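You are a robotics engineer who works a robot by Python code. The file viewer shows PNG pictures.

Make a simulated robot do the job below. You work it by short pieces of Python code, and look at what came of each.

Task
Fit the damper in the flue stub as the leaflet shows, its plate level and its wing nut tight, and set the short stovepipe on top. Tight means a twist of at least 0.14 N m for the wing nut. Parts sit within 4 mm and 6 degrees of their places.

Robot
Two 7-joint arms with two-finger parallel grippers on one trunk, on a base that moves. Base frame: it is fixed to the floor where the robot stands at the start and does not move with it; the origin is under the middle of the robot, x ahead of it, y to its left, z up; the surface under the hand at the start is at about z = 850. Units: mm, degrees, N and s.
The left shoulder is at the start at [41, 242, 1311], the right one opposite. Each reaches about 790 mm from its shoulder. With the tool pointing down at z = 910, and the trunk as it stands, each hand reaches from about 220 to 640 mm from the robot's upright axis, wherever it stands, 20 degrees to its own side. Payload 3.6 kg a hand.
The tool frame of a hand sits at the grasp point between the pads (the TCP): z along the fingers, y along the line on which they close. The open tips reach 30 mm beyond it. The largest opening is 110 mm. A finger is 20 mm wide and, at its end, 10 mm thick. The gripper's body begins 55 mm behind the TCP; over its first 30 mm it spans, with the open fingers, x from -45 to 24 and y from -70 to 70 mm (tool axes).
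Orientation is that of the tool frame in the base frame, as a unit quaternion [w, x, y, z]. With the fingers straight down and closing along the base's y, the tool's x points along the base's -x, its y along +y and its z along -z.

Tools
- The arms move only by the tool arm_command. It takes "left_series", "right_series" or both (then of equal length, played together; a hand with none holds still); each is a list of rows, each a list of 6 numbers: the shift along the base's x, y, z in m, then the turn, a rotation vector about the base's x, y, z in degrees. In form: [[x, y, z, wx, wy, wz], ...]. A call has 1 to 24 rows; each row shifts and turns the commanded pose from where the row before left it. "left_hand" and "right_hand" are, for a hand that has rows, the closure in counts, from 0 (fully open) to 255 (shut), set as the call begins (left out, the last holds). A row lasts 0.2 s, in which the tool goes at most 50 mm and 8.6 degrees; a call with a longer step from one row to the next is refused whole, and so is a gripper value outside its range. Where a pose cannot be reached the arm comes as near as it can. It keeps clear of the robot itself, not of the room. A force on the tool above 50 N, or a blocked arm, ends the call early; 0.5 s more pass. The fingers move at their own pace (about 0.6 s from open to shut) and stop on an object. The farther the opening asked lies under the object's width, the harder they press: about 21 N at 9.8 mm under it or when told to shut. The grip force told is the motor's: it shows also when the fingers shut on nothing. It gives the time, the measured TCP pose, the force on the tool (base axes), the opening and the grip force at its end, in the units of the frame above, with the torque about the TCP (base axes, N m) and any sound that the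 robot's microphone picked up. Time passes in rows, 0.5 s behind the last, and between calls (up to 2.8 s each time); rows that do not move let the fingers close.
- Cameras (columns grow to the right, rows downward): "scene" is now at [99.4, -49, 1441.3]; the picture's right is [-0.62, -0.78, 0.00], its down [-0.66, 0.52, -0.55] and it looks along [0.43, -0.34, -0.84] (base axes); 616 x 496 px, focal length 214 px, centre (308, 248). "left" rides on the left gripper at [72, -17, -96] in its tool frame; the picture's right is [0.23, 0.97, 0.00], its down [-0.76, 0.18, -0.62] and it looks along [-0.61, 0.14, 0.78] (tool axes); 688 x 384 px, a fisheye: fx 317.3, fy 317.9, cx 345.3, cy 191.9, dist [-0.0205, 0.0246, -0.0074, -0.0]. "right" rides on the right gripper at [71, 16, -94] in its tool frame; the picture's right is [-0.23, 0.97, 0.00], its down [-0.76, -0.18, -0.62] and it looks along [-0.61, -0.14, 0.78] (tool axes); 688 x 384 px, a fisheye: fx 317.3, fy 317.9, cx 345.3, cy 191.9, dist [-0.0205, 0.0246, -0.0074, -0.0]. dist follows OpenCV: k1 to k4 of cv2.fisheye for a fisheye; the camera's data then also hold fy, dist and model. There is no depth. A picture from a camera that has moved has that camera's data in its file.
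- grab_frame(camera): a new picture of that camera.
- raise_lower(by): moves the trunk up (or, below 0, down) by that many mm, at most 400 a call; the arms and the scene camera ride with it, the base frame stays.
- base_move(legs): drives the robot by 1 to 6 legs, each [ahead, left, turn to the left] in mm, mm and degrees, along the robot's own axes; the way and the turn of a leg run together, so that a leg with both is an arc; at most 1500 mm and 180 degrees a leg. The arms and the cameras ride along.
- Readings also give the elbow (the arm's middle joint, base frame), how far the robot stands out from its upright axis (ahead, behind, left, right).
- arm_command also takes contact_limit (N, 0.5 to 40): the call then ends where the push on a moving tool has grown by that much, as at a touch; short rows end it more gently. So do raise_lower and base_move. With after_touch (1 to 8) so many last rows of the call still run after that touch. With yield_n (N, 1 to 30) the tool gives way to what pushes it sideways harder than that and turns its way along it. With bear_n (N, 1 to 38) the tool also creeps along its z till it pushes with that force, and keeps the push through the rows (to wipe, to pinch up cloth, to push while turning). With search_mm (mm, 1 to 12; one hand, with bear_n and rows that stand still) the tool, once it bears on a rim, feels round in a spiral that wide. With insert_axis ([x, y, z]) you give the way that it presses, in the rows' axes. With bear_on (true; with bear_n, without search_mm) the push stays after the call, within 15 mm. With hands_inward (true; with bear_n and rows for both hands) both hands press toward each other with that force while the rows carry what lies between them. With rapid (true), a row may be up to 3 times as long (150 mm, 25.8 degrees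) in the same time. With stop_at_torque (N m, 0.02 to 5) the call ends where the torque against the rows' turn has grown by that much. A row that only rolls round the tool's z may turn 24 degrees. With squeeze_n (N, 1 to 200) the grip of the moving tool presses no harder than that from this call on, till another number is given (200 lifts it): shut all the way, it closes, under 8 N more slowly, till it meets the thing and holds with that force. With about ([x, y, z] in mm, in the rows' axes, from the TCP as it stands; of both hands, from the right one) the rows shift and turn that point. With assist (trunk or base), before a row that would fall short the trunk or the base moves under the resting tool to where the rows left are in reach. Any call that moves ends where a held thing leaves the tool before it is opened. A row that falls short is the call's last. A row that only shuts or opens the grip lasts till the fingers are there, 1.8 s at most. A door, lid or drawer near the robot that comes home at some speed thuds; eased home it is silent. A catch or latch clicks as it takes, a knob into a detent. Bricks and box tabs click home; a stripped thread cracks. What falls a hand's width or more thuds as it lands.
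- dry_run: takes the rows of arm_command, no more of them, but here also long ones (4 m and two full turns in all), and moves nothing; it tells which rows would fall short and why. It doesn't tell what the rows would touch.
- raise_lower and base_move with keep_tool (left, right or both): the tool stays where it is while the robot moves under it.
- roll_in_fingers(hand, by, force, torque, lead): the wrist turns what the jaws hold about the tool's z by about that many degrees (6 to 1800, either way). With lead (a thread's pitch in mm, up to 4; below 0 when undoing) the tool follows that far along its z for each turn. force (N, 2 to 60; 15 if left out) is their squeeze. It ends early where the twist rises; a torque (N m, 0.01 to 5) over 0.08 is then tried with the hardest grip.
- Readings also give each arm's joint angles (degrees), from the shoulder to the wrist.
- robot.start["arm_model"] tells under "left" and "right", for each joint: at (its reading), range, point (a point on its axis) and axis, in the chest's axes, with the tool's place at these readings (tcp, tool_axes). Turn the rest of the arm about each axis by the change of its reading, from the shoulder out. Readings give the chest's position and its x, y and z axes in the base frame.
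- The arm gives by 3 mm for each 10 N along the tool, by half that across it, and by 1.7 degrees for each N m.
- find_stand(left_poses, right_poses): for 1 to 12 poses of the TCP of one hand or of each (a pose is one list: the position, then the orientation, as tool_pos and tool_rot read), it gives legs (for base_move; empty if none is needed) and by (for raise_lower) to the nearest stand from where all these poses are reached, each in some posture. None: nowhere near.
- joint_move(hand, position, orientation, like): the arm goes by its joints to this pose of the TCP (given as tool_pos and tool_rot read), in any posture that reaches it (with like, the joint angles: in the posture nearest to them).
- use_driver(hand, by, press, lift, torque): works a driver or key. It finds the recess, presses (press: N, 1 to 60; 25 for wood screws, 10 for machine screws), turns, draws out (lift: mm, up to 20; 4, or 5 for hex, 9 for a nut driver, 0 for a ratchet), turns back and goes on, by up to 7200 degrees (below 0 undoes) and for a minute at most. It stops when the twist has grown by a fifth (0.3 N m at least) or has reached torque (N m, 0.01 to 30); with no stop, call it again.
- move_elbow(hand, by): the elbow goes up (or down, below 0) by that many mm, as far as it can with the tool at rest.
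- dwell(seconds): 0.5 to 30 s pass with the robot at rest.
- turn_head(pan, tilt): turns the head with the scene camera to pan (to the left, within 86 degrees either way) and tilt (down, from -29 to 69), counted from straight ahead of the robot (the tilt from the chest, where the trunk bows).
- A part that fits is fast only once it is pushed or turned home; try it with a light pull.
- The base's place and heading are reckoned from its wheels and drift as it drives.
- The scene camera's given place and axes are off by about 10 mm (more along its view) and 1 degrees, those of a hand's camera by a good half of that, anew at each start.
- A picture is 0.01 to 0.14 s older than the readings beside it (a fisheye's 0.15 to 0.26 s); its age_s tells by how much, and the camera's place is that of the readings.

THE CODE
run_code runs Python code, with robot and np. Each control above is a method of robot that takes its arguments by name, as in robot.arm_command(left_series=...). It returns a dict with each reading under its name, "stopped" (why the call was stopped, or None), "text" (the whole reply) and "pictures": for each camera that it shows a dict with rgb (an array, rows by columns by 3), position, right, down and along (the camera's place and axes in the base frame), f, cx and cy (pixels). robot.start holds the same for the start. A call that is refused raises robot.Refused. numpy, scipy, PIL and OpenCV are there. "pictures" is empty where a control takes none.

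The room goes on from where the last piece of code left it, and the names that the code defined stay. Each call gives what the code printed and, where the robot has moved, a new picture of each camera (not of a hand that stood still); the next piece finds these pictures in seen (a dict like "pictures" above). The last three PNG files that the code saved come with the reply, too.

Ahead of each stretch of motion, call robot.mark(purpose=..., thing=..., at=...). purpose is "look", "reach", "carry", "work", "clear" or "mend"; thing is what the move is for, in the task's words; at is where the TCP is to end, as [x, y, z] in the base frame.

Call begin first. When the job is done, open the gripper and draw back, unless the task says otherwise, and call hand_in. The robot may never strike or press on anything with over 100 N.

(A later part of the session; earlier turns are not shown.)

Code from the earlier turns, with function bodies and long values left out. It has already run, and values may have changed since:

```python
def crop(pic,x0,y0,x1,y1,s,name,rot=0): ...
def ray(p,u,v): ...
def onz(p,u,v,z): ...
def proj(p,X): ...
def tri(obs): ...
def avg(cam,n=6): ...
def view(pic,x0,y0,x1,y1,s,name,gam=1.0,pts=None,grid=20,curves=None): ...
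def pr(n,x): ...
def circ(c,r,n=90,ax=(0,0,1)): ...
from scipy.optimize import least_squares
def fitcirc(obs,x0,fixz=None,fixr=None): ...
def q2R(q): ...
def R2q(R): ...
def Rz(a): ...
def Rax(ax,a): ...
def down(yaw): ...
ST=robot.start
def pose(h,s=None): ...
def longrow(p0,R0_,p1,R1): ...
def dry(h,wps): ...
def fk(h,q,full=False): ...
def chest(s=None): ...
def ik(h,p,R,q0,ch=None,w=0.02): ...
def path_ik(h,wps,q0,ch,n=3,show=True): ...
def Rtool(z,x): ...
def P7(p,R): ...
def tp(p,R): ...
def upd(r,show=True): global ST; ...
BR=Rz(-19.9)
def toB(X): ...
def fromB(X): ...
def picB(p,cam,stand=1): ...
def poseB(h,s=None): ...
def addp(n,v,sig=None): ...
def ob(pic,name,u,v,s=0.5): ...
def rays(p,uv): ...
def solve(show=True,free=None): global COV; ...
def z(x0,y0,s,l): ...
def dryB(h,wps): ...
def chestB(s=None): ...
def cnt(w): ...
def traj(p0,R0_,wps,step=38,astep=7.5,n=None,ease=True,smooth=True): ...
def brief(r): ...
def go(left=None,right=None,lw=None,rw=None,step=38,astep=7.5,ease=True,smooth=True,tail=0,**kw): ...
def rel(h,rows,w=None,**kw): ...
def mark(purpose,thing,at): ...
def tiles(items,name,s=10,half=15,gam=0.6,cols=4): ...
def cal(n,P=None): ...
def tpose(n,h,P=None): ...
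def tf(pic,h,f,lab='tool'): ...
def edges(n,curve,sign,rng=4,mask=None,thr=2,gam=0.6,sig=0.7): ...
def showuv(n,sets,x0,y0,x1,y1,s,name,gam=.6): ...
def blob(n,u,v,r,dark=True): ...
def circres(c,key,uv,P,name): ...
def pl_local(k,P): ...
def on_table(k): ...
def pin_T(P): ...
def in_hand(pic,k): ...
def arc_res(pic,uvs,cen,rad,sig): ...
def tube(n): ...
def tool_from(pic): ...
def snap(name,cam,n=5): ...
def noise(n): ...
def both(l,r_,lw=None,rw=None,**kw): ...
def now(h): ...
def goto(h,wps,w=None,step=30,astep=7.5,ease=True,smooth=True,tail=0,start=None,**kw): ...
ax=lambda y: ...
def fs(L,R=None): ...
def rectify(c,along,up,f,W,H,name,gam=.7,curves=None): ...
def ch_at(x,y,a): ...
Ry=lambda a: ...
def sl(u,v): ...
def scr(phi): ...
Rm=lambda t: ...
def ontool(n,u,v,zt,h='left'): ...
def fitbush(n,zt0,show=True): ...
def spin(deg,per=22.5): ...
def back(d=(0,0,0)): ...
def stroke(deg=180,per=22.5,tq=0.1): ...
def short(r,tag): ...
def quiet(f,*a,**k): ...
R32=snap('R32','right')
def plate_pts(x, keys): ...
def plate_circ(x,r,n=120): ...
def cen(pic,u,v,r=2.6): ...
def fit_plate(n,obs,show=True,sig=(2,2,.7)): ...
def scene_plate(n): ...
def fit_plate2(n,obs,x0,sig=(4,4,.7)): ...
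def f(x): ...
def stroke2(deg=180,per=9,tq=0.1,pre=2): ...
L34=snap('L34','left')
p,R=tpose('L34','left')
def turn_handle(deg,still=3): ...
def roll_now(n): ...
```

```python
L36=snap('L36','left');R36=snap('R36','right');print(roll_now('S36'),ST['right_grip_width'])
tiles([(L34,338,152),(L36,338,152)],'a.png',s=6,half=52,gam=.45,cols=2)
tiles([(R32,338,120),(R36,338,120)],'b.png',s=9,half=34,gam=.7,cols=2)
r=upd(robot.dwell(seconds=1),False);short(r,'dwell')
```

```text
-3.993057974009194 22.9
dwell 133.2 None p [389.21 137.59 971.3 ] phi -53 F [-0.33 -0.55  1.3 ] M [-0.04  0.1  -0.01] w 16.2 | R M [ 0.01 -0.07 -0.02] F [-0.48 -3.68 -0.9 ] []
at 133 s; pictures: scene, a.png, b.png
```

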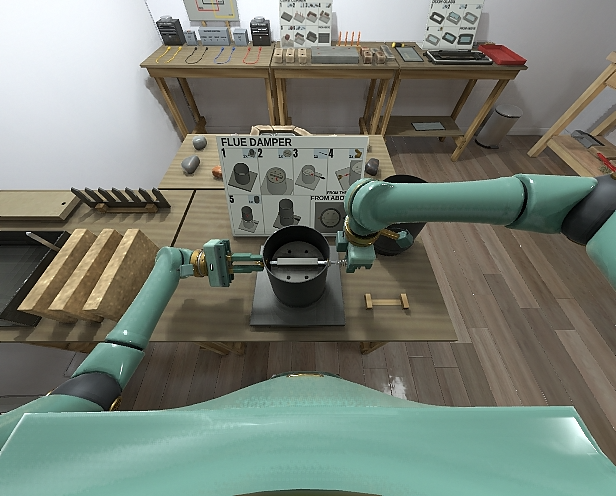

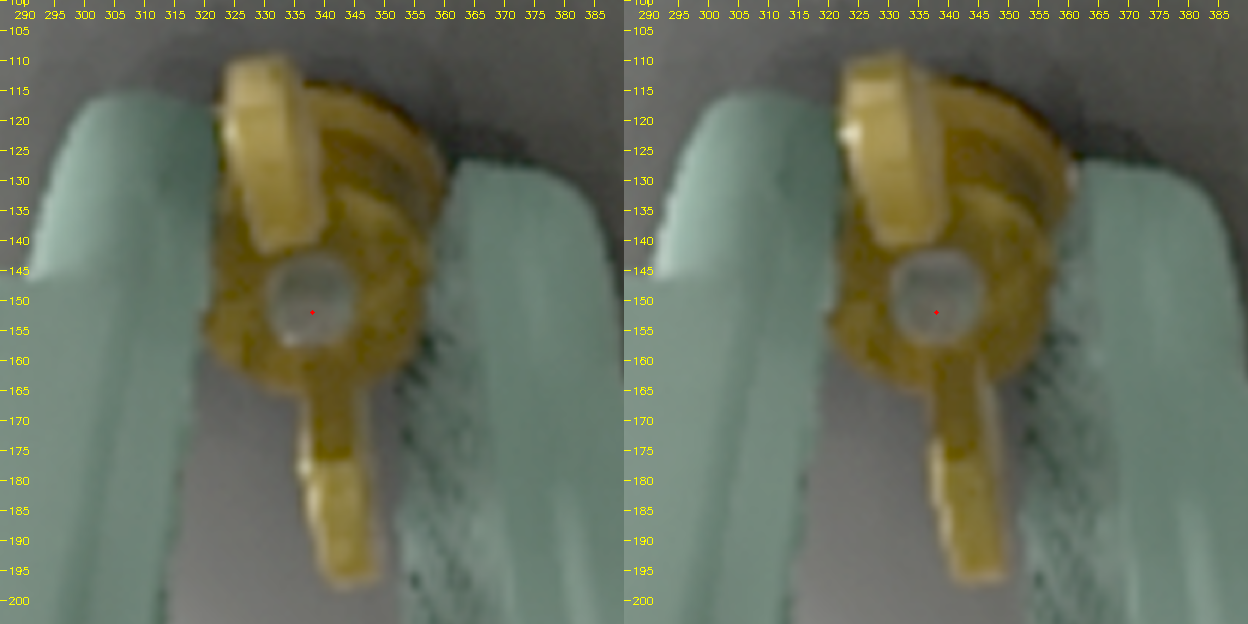

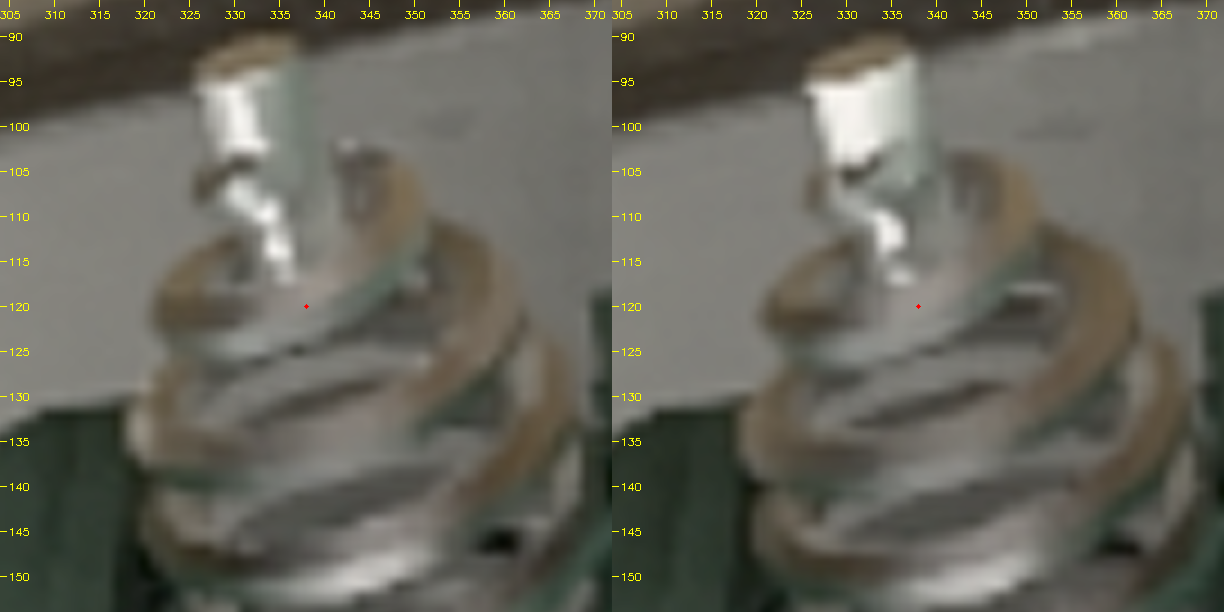

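```python
def turn_handle(deg,still=2):
    R=poseB('right')[1];v=-16.5*R[:,2];d=Ry(deg)@v-v
    return rel('right',[[d[0],0,d[2],0,deg,0]]+[[0,0,0]]*still)
k=0
for i in range(4):
    r=quiet(turn_handle,3);short(r,'handle');k+=1;ro=roll_now('S37%d'%k);print('   plate roll %.1f'%ro,'right w',r['right_grip_width'],'tilt %.1f'%np.degrees(np.arcsin(-poseB('right')[1][0,2])))
    if (np.array(r['left_moment'])@BR)[1]>0.19 or ro>0: break
```

```text
handle 134.4 None p [388.98 137.62 971.2 ] phi -53 F [-0.17  0.47  0.7 ] M [-0.05  0.11  0.06] w 16.2 | R M [ 0.01 -0.06  0.06] F [-4.36 -0.3   1.2 ] []
   plate roll -0.8 right w 22.9 tilt 2.7
handle 135.1 None p [389.08 137.65 971.2 ] phi -53 F [1.43 1.05 0.6 ] M [-0.03  0.16  0.04] w 16.2 | R M [-0.   -0.09  0.04] F [-3.26 -0.11  0.  ] []
   plate roll 0.6 right w 22.9 tilt 5.7
at 135 s; pictures: scene, right
```

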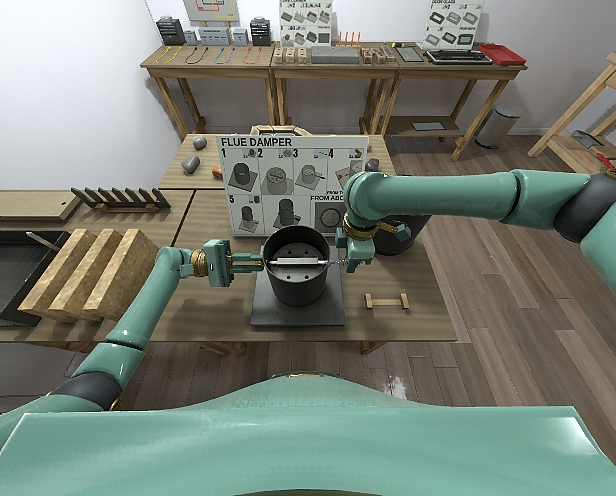

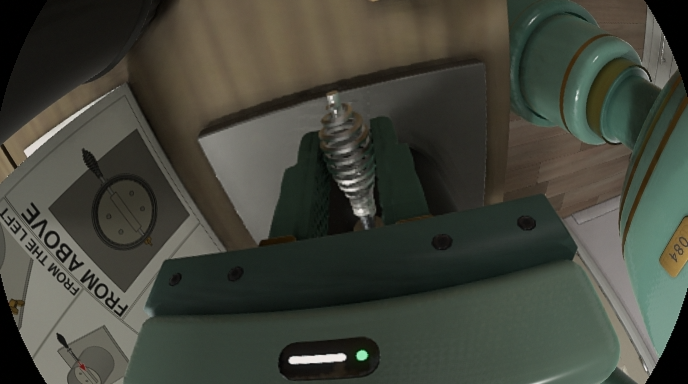

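```python
mark('work','wing nut (tighten)',[389,137,971])
def twist(r):
    ML=(np.array(r['left_moment'])@BR)[1];F=np.array(r['right_ft_force'])@BR;v=16.5e-3*poseB('right')[1][:,2]
    MR=(np.array(r['right_moment'])@BR-np.cross(v,F))[1];return ML,-MR
for i in range(4):
    r=quiet(rel,'left',spin(3)+[[0,0,0]]*2);short(r,'nut');k+=1;ro=roll_now('S37%d'%k);t=twist(r);print('   plate roll %.1f'%ro,'right w',r['right_grip_width'],'twist',np.round(t,3))
    if np.mean(t)>0.2 or ro<-4: break
```

```text
nut 135.8 None p [389.22 138.13 972.3 ] phi -56 F [ 0.44  0.26 -0.6 ] M [0.02 0.17 0.03] w 16.2 | R M [-0.01 -0.15  0.  ] F [-3.97 -0.48  0.7 ] []
   plate roll 0.4 right w 22.9 twist [0.17 0.22]
nut 136.5 None p [389.22 138.13 972.4 ] phi -58 F [ 0.14 -0.69 -0.2 ] M [ 0.08  0.18 -0.01] w 16.2 | R M [-0.01 -0.12  0.01] F [-2.46 -0.25  0.3 ] []
   plate roll 0.4 right w 22.8 twist [0.18 0.16]
nut 137.6 None p [389.26 138.04 972.3 ] phi -62 F [-0.58 -0.74  1.3 ] M [-0.    0.16 -0.07] w 16.2 | R M [ 0.02 -0.09 -0.01] F [-2.57 -0.82 -0.7 ] []
   plate roll 0.1 right w 22.8 twist [0.16 0.13]
nut 138.3 None p [389.35 138.07 972.1 ] phi -65 F [ 0.36 -0.4   1.5 ] M [-0.03  0.21  0.02] w 16.3 | R M [ 0.02 -0.14 -0.02] F [-2.86 -0.61 -0.2 ] []
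   plate roll 0.1 right w 22.8 twist [0.21 0.19]
at 138 s; pictures: scene, left
```

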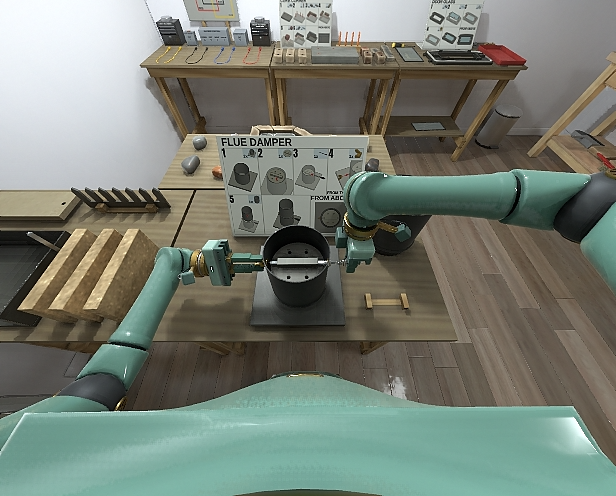

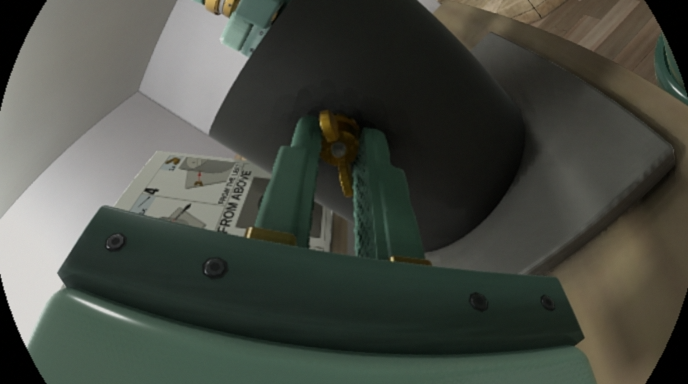

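```python
for i in range(3):
    r=quiet(rel,'left',spin(4)+[[0,0,0]]*2);short(r,'nut');k+=1;ro=roll_now('S37%d'%k);t=twist(r);print('   plate roll %.1f'%ro,'right w',r['right_grip_width'],'twist',np.round(t,3))
    if np.mean(t)>0.225 or ro<-4: break
L38=snap('L38','left')
tiles([(L36,338,152),(L38,338,152)],'a.png',s=6,half=52,gam=.45,cols=2)
```

```text
nut 139.0 None p [389.57 138.05 971.9 ] phi -69 F [0.23 0.83 1.1 ] M [-0.02  0.22  0.04] w 16.5 | R M [ 0.01 -0.17 -0.01] F [-1.9   0.27  0.7 ] []
   plate roll 0.1 right w 22.8 twist [0.22 0.2 ]
nut 139.7 None p [389.57 138.05 971.9 ] phi -73 F [-0.03 -0.22  2.6 ] M [-0.01  0.23 -0.01] w 16.5 | R M [ 0.04 -0.19 -0.01] F [-2.97 -0.01  1.  ] []
   plate roll -0.3 right w 22.9 twist [0.23 0.24]
at 140 s; pictures: scene, left, a.png
```

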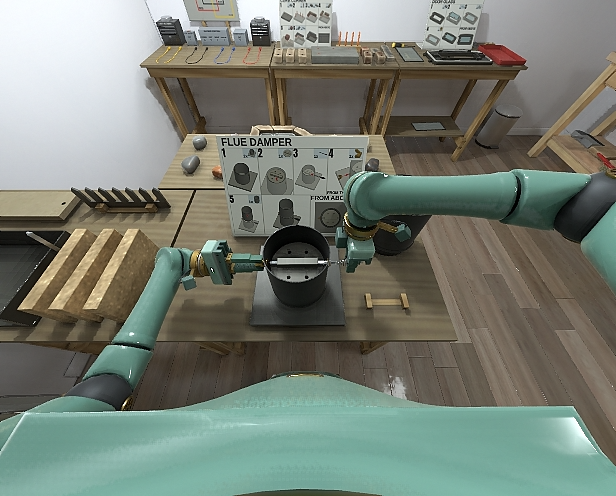

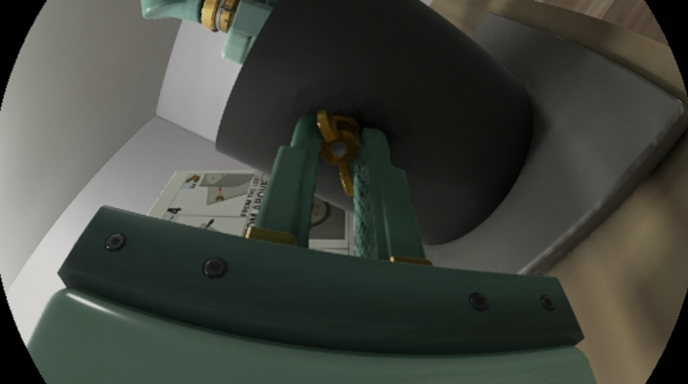

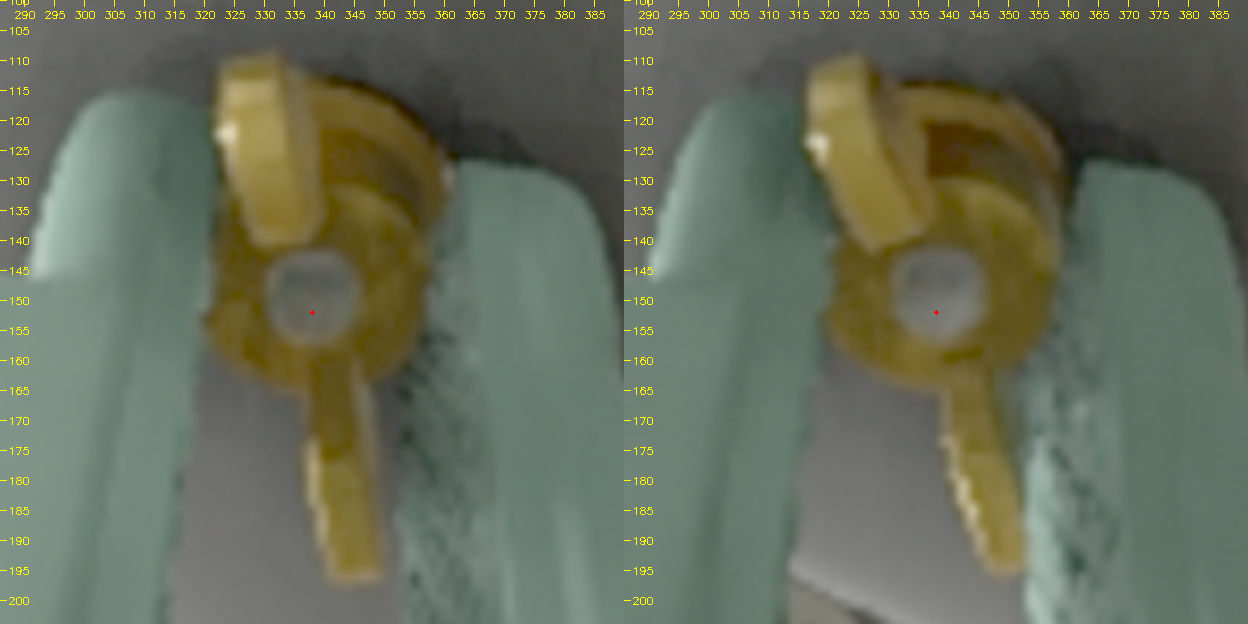

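```python
mark('clear','wing nut',[355,185,1020])
r=quiet(both,[[0,0,0],[0,4,0],[0,16,0]],[[-0.3,0,0]]*3,lw=52);short(r,'left off')
print('roll',roll_now('S39'))
r=quiet(rel,'right',[[0,0,0]],w=44);short(r,'right open')
```

```text
left off 141.0 None p [389.29 157.62 970.1 ] phi -73 F [-0.5  -0.39  0.  ] M [ 0.   -0.01  0.05] w 52.6 | R M [ 0.05  0.05 -0.01] F [-2.18 -0.15  0.2 ] []
roll -0.1474523060939561
right open 142.3 None p [389.63 158.17 970.5 ] phi -73 F [-0.79  0.14  0.  ] M [-0.01  0.01  0.  ] w 52.6 | R M [0.02 0.03 0.02] F [0.06 0.13 0.1 ] []
at 142 s; pictures: scene, right, left
```

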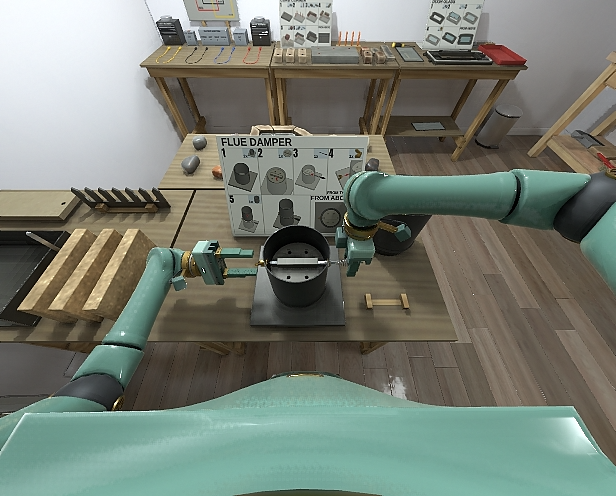

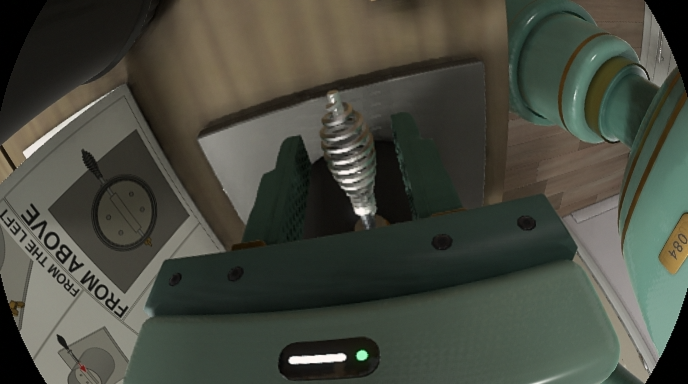

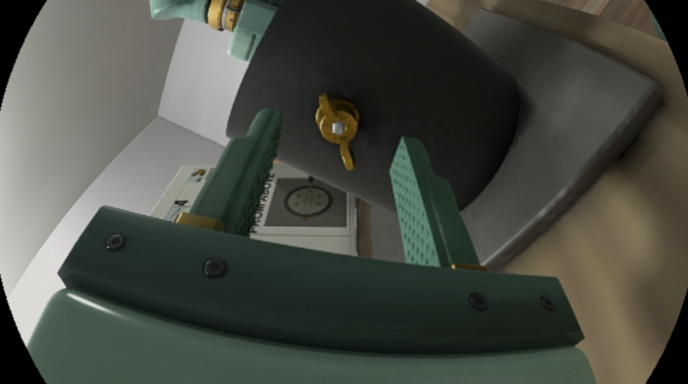

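```python
S40=snap('S40','scene');L40=snap('L40','left');x=scene_plate('S40')
view(S40,245,225,355,295,11,'a.png',0.7,grid=5,curves=[plate_circ(np.r_[x[:3],0],69)],pts=plate_pts(np.r_[x[:3],0],['h0','h1','h2','h3']))
view(L40,280,70,400,190,7,'b.png',0.45,grid=10)
```

```text
{'h0': [306.17, 276.91], 'h1': [288.14, 276.95], 'h2': [305.8, 251.94], 'h3': [289.19, 252.06]}
S40 [388.72  22.18 970.52   0.2 ] +- [0.46 0.25 0.68 0.84] res 0.18916095891387386
at 142 s; pictures: a.png, b.png
```

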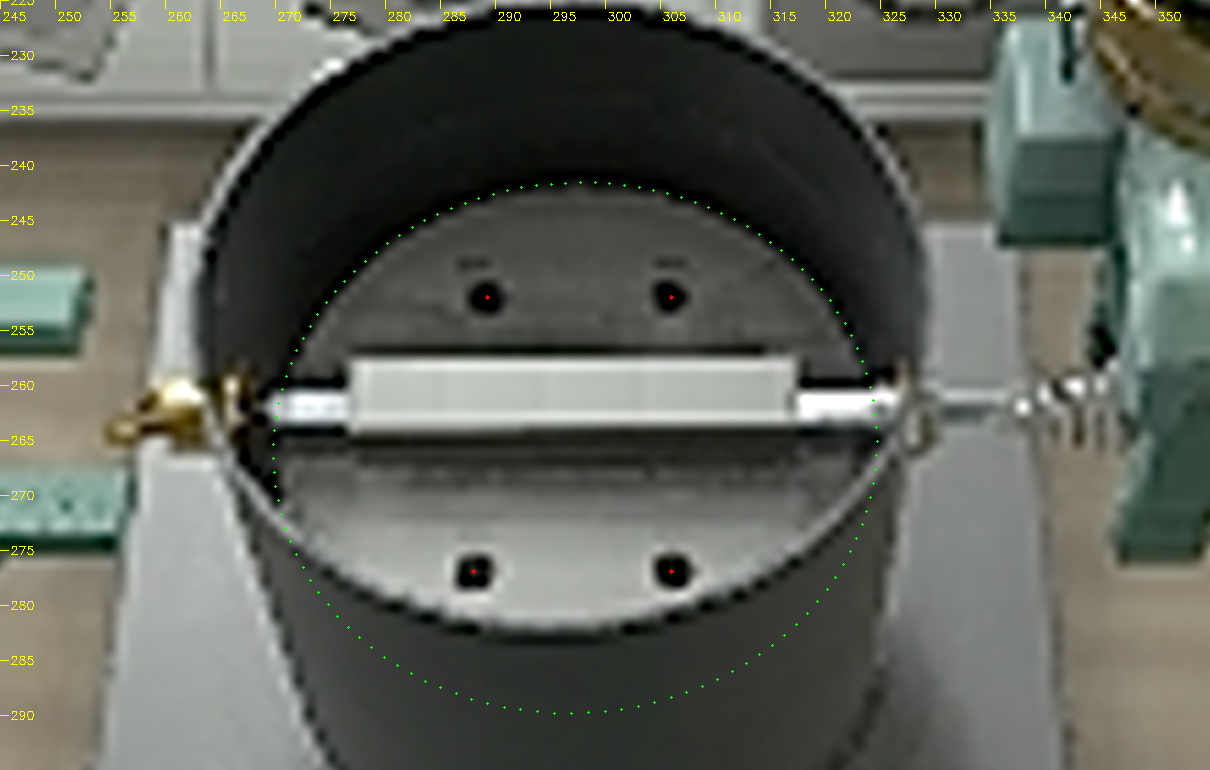

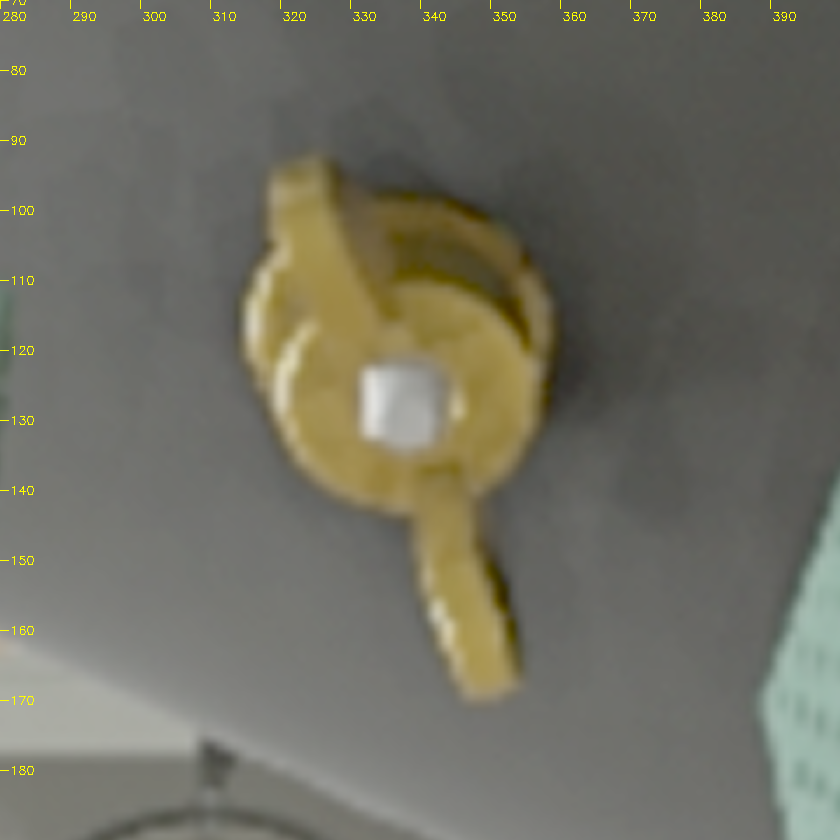

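```python
mark('reach','short stovepipe',[474.5,-272.8,1028])
pl,Rl=now('left');pr0,Rr=now('right')
Wl=[([378,182,990],scr(-80)),([362,192,1030],scr(-90))];Wr=[(pr0+[4,-3,42],Rr),([425,-185,1090],down(90)),([474.5,-272.8,1096],down(90))]
rr=traj(pr0,Rr,Wr,step=34);rl=traj(pl,Rl,Wl,n=len(rr))
r=upd(robot.arm_command(left_series=rl,right_series=rr,right_hand=cnt(38)),False);brief(r)
```

```text
t 144.5 stopped: None
left p [ 363.1  190.9 1030.6] x [-1.0, -0.003, 0.0] z [0.003, -1.0, -0.001] F [0.1 0.3 0.2] M [0.02 0.02 0.01] w 52.6 g 0.1 q [   4.   24.    2.   96.  148. -108.   41.]
right p [ 474.9 -273.  1094.8] x [-0.004, -1.0, 0.001] z [-0.006, -0.001, -1.0] F [-0.6 -0.1 -0.1] M [ 0.02 -0.02 -0.01] w 38.0 g 0.1 q [  92.   51.  -92.   98.  122. -106.  -10.]
  > left joints allow a turn about the tool's z of: [250.0, -160.0]
  > right joints allow a turn about the tool's z of: [200.0, -190.0]
at 145 s; pictures: scene, right, left
```

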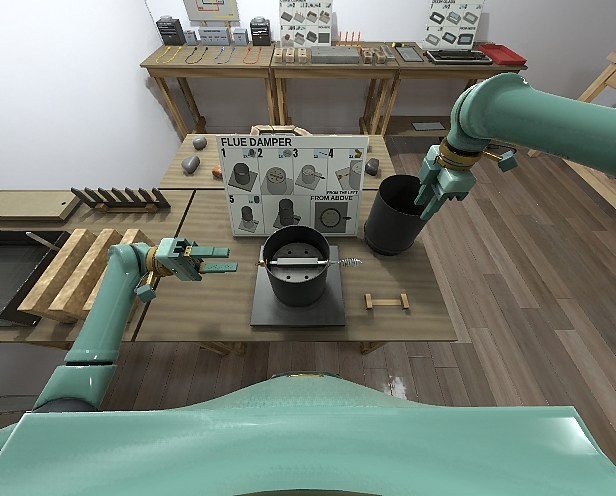

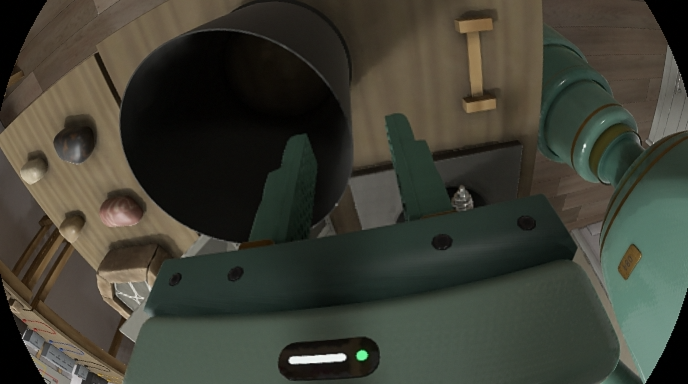

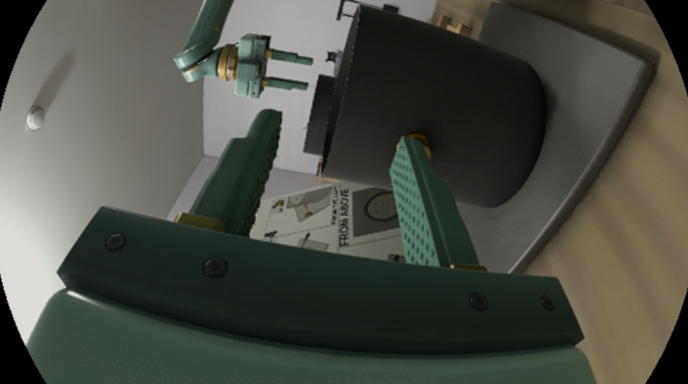

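```python
R41=snap('R41','right');S41=snap('S41','scene');L41=snap('L41','left')
pp=np.array([551.3,-272.5,1048.5,76.9]);st3=np.array([388.3,22.2,1023.9,76.7])
view(R41,100,0,460,260,3.5,'a.png',0.55,curves=[circ(pp[:3],pp[3],120)])
view(L41,120,0,560,260,3,'b.png',0.5,curves=[circ(st3[:3],st3[3],160)])
view(S41,245,160,455,300,6,'c.png',0.7,curves=[circ(pp[:3],pp[3],60),circ(st3[:3],st3[3],60)])
```

```text
at 145 s; pictures: a.png, b.png, c.png
```

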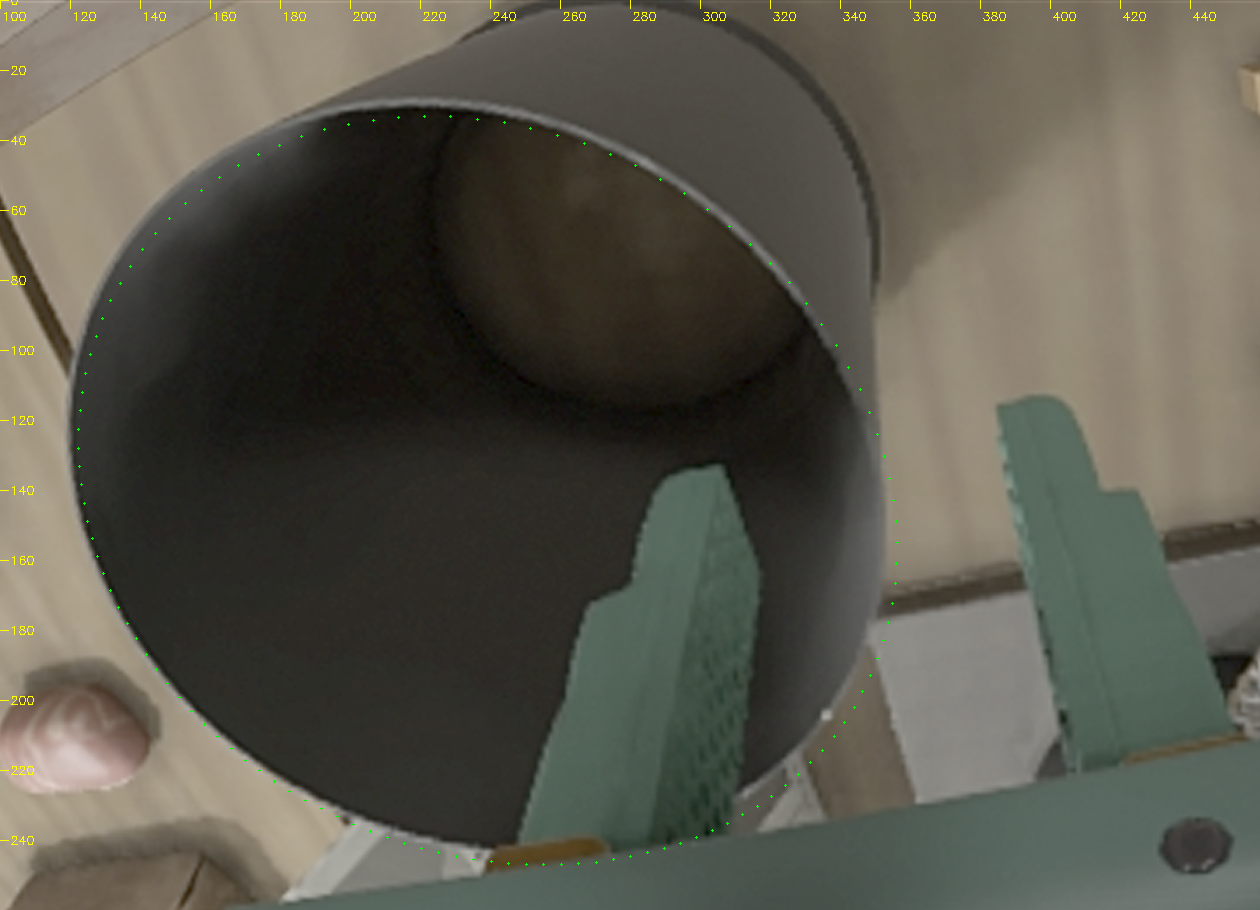

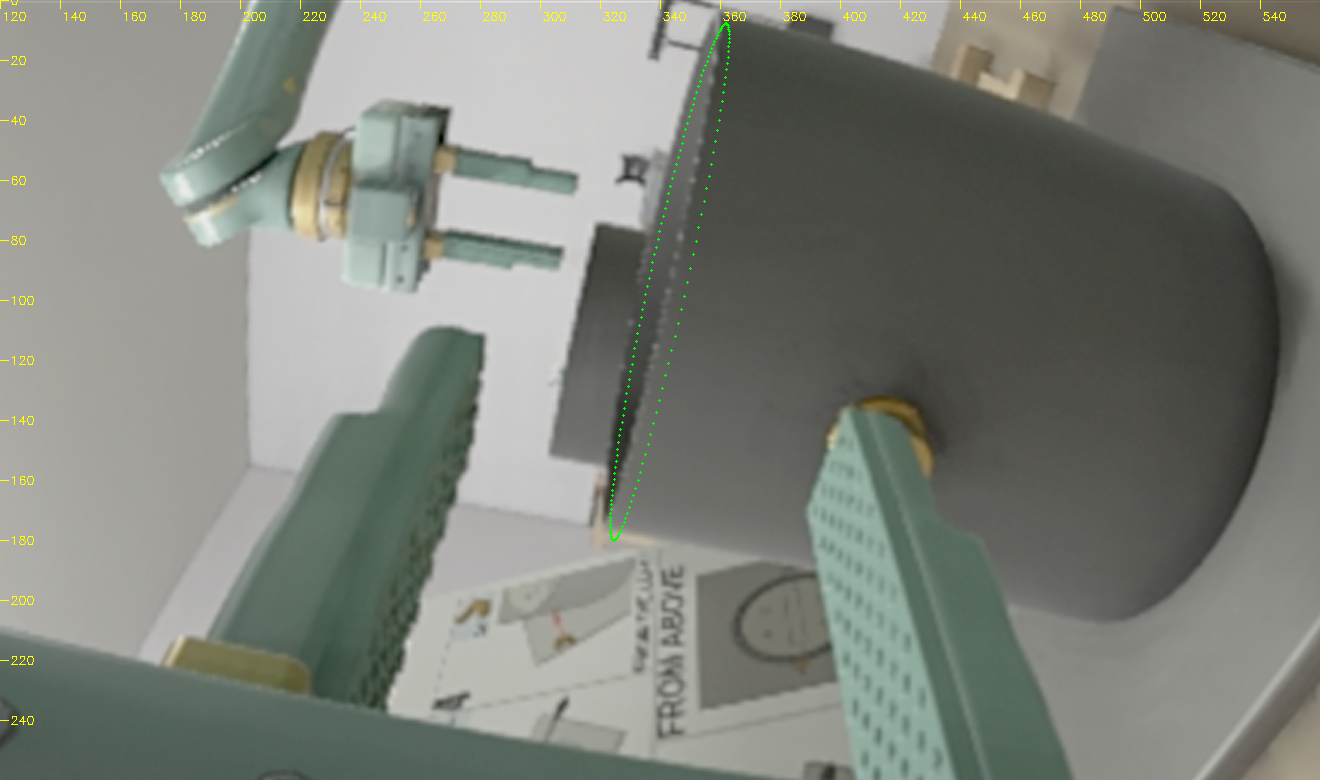

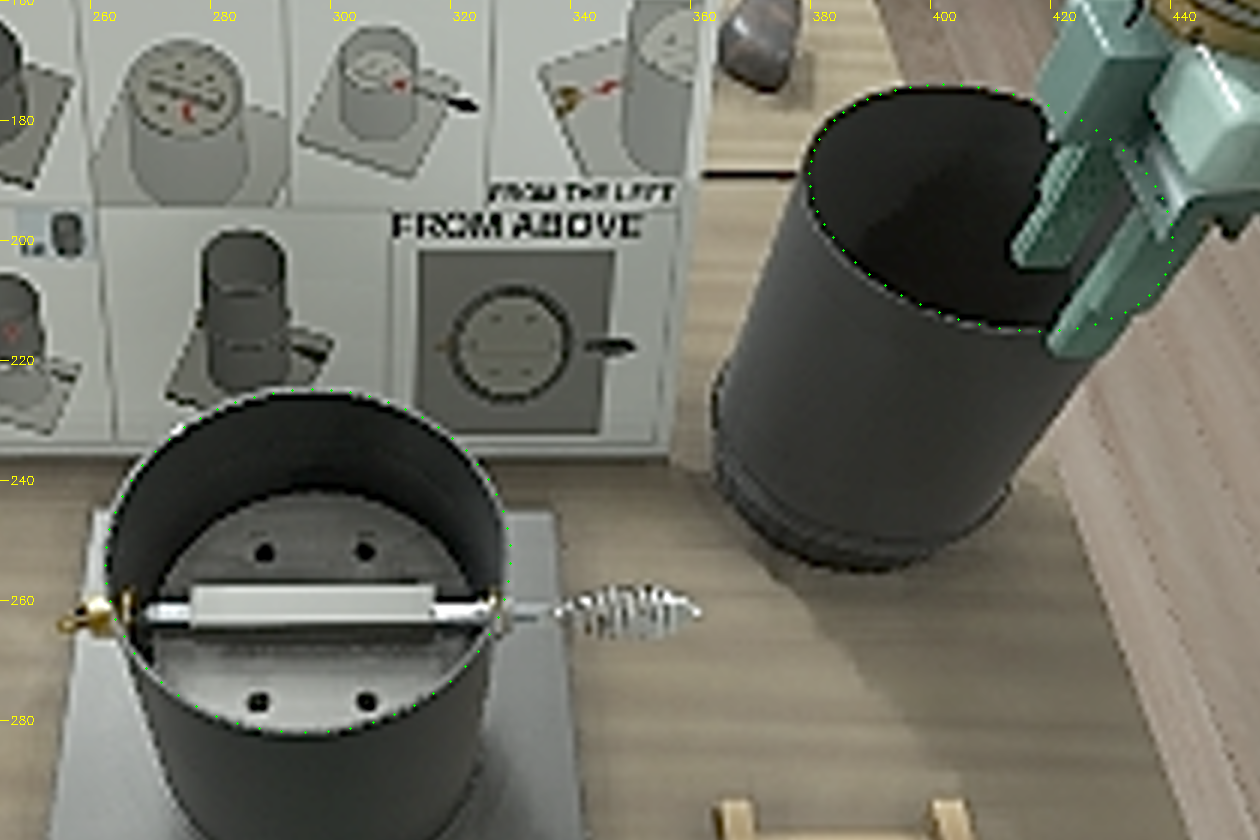

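```python
r=quiet(rel,'right',[[0.5,-0.8,-14],[0.3,-0.3,-26],[0,0,-24],[0,0,-11]])
r=rel('right',[[0,0,0],[0,0,0],[0,0,0]],w=0)
R42=snap('R42','right')
mark('carry','short stovepipe onto the stub',[311.5,22,1175])
p0,R0_=now('right')
r=goto('right',[(p0+[-4,0,30],down(90)),([440,-272,1115],down(90)),([360,-205,1208],down(90)),([314,22,1215],down(90))],step=30,tail=2,start=(p0,R0_))
```

```text
t 146.6 stopped: None
left p [ 363.4  191.3 1030.1] x [-1.0, -0.002, -0.001] z [0.002, -1.0, -0.002] F [-0.1  0.5 -0.1] M [0.   0.   0.01] w 52.6 g 0.0 q [   4.   24.    2.   96.  148. -108.   41.]
right p [ 475.7 -275.5 1019.7] x [0.004, -1.0, 0.0] z [-0.003, -0.0, -1.0] F [-0.9  1.2 -0.7] M [ 0.05 -0.06  0.11] w 3.1 g 20.5 q [ 82.  50. -92.  95. 111. -96. -15.]
  > right joints allow a turn about the tool's z of: [190.0, -160.0]
t 150.6 stopped: None
left p [ 363.7  190.6 1030.1] x [-1.0, -0.002, -0.001] z [0.002, -1.0, -0.002] F [-0.2 -0.2 -0.5] M [-0.    0.01  0.02] w 52.6 g 0.1 q [   4.   24.    2.   96.  148. -108.   41.]
right p [ 313.2   22.7 1215.1] x [-0.004, -1.0, -0.003] z [-0.008, 0.003, -1.0] F [ 1.  -1.1 -5.6] M [0.01 0.36 0.01] w 3.1 g 21.1 q [ 116.   10.  -92.  110.  143. -101.   40.]
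  > right joints allow a turn about the tool's z of: [170.0, -260.0]
at 151 s; pictures: scene, right
```

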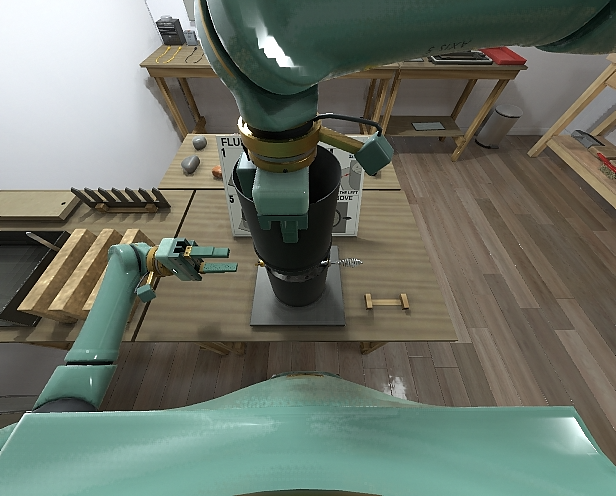

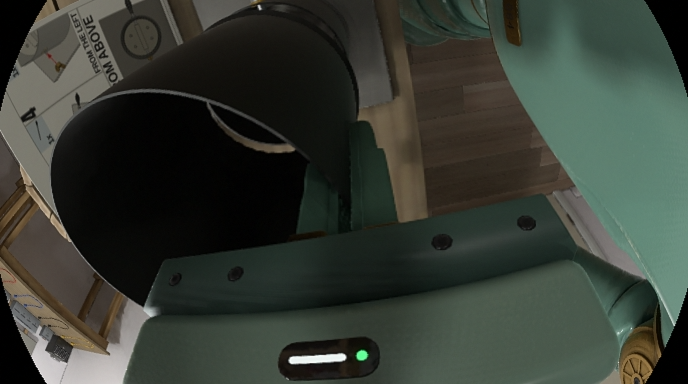

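```python
R43=snap('R43','right');S43=snap('S43','scene');L43=snap('L43','left');print(tpose('R43','right')[0],tpose('R42','right')[0])
view(L43,120,0,560,260,3,'a.png',0.5)
view(S43,230,130,370,310,6,'b.png',0.6,curves=[circ(st3[:3],st3[3],60)])
tiles([(R42,225,130),(R43,225,130)],'c.png',s=2,half=175,gam=.5,cols=2)
```

```text
[ 313.46   22.47 1215.38] [ 476.63 -275.46 1019.39]
at 151 s; pictures: a.png, b.png, c.png
```

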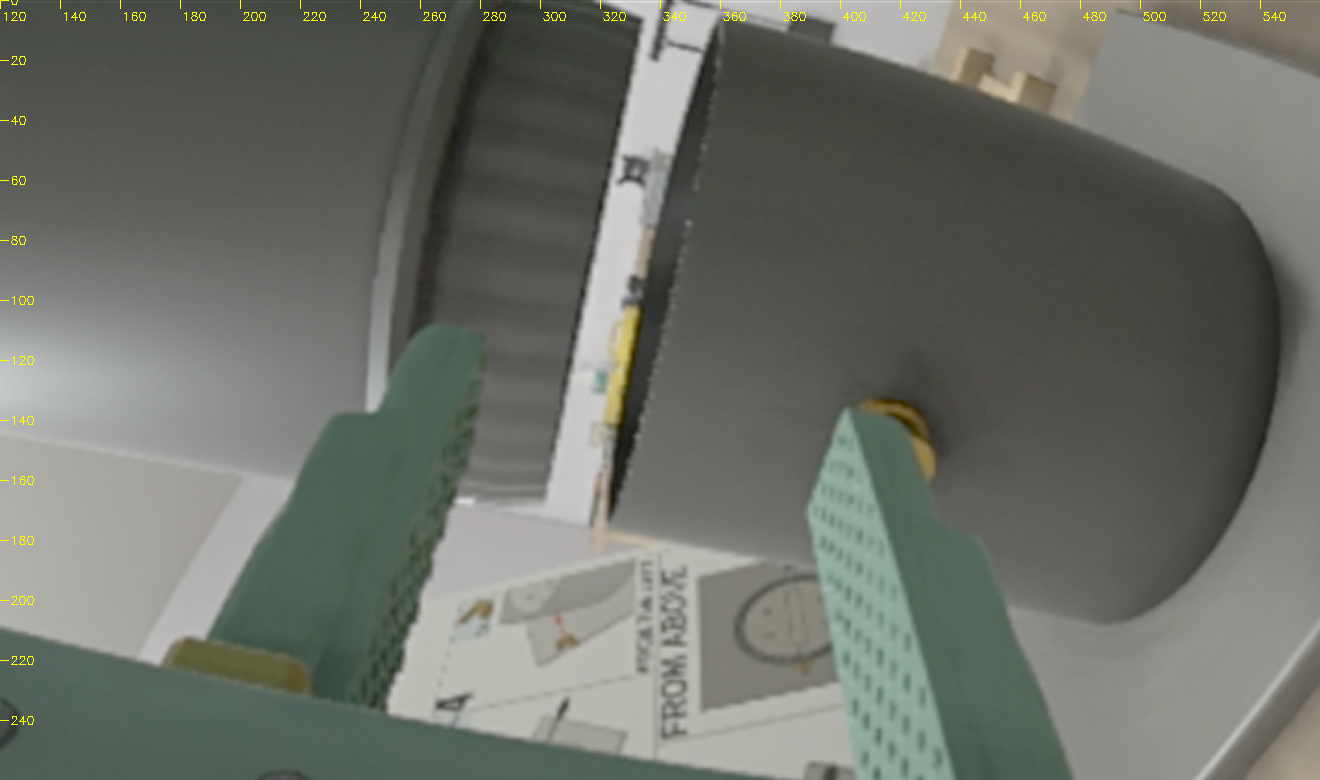

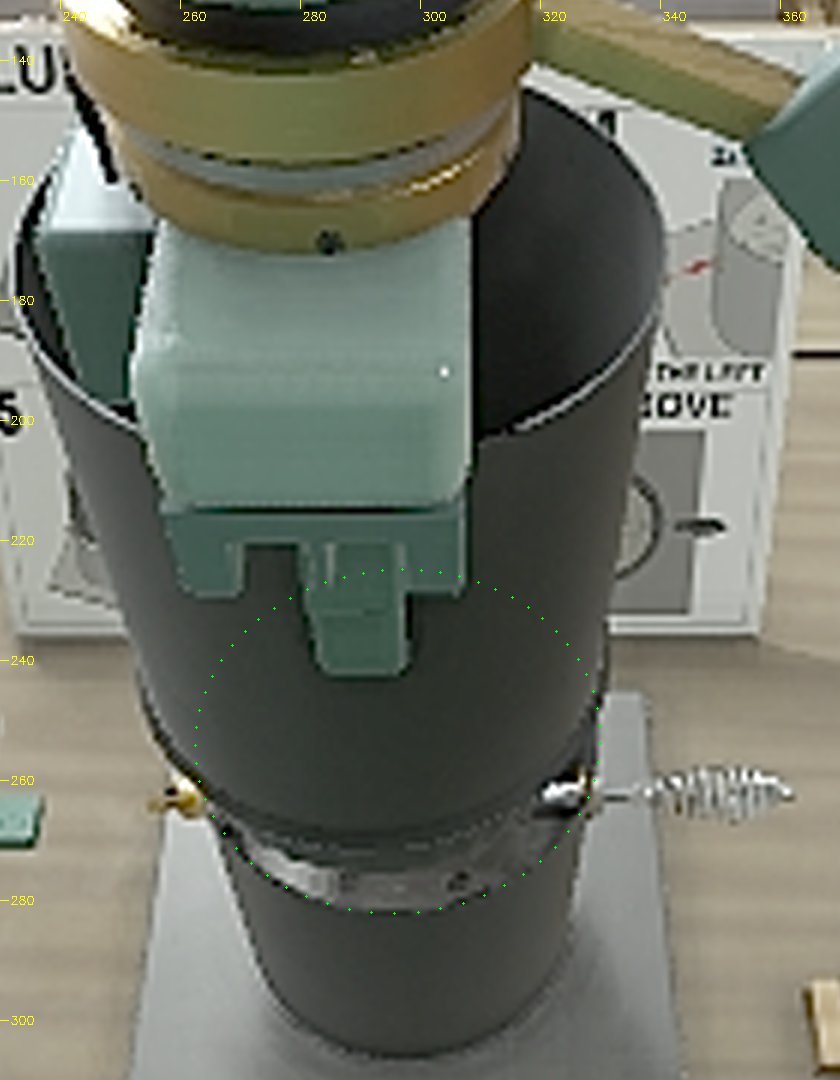

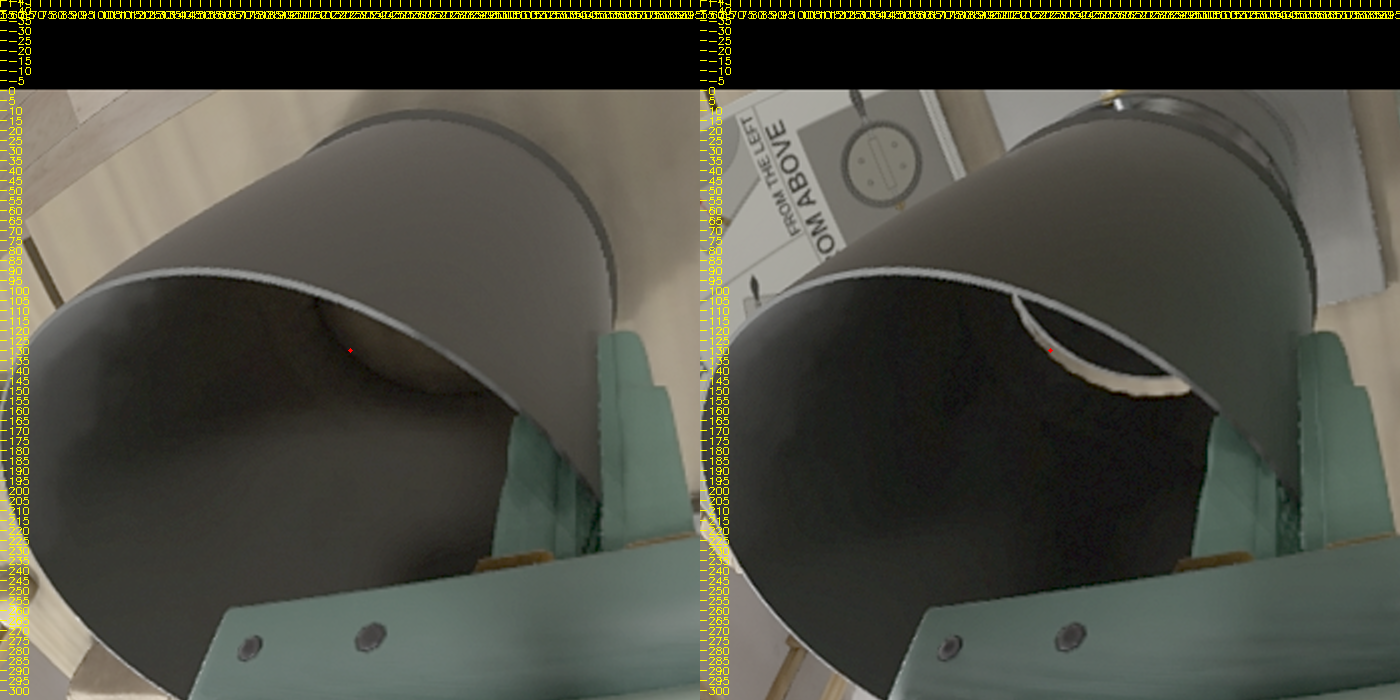

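```python
def az(c,u,v): d=ray(c,u,v);return np.arctan2(d[0],-d[1])
o=L43['position'];print(o)
for n,a,b in(('stub',(359.3,6.5),(322.5,177)),('crimp',(333.3,6),(301.5,166.5))):
    A,B_=az(L43,*a),az(L43,*b);D=(o[1]-22.5)/np.cos((A+B_)/2);print(n,np.degrees([A,B_]),'x',o[0]+D*np.sin((A+B_)/2),'r',D*np.sin((B_-A)/2),'z',[o[2]+ray(L43,*q)[2]/np.hypot(*ray(L43,*q)[:2])*D*np.cos((B_-A)/2) for q in(a,b)])
print('wall of pipe',np.degrees([az(L43,120,144.5),az(L43,218,160)]),'stub wall',np.degrees([az(L43,345,180),az(L43,390,187),az(L43,470,205)]))
pt=edges('S43',circ([390,22.5,1244],76.9,90),1,3,lambda i,u,v:u>325 or u<245,thr=1)
x=least_squares(lambda x:[np.hypot(*(onz(S43,u,v,x[2])[:2]-x[:2]))-76.9 for u,v in[(232.7,172),(236,188),(243,197),(251,202),(314,202.3),(326,197),(336,187.5),(340.7,172),(338,159.5),(330,150),(320,145)]],[390,22,1244]).x;print('pipe top',x)
p,R=tpose('R43','right');ctop=p+R@[ -1.5,-76.6,-28.5];print('from hand',ctop,p+R@[-1.5,-76.6,170])
view(S43,240,215,350,295,12,'a.png',0.45,grid=10,curves=[circ(st3[:3],st3[3],60),circ(p+R@[-1.5,-76.6,138],81,60)])
view(R43,170,0,380,130,6,'b.png',0.5,grid=10,curves=[circ(st3[:3],st3[3],120),circ(p+R@[-1.5,-76.6,138],81,120)])
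```

```text
[ 294.34  284.83 1041.71]
stub [ 3.73 35.35] x 387.44817080157685 r 75.82122349621211 z [np.float64(1025.6994178893265), np.float64(1025.3687339050714)]
crimp [ 4.65 34.17] x 386.7713463235052 r 70.86544225608115 z [np.float64(1046.0998485097275), np.float64(1044.4521972806144)]
wall of pipe [35.96 35.67] stub wall [35.14 34.87 35.35]
pipe top [ 386.93   27.84 1244.21]
from hand [ 390.33   23.43 1243.18] [ 388.52   24.33 1044.69]
at 151 s; pictures: a.png, b.png
```

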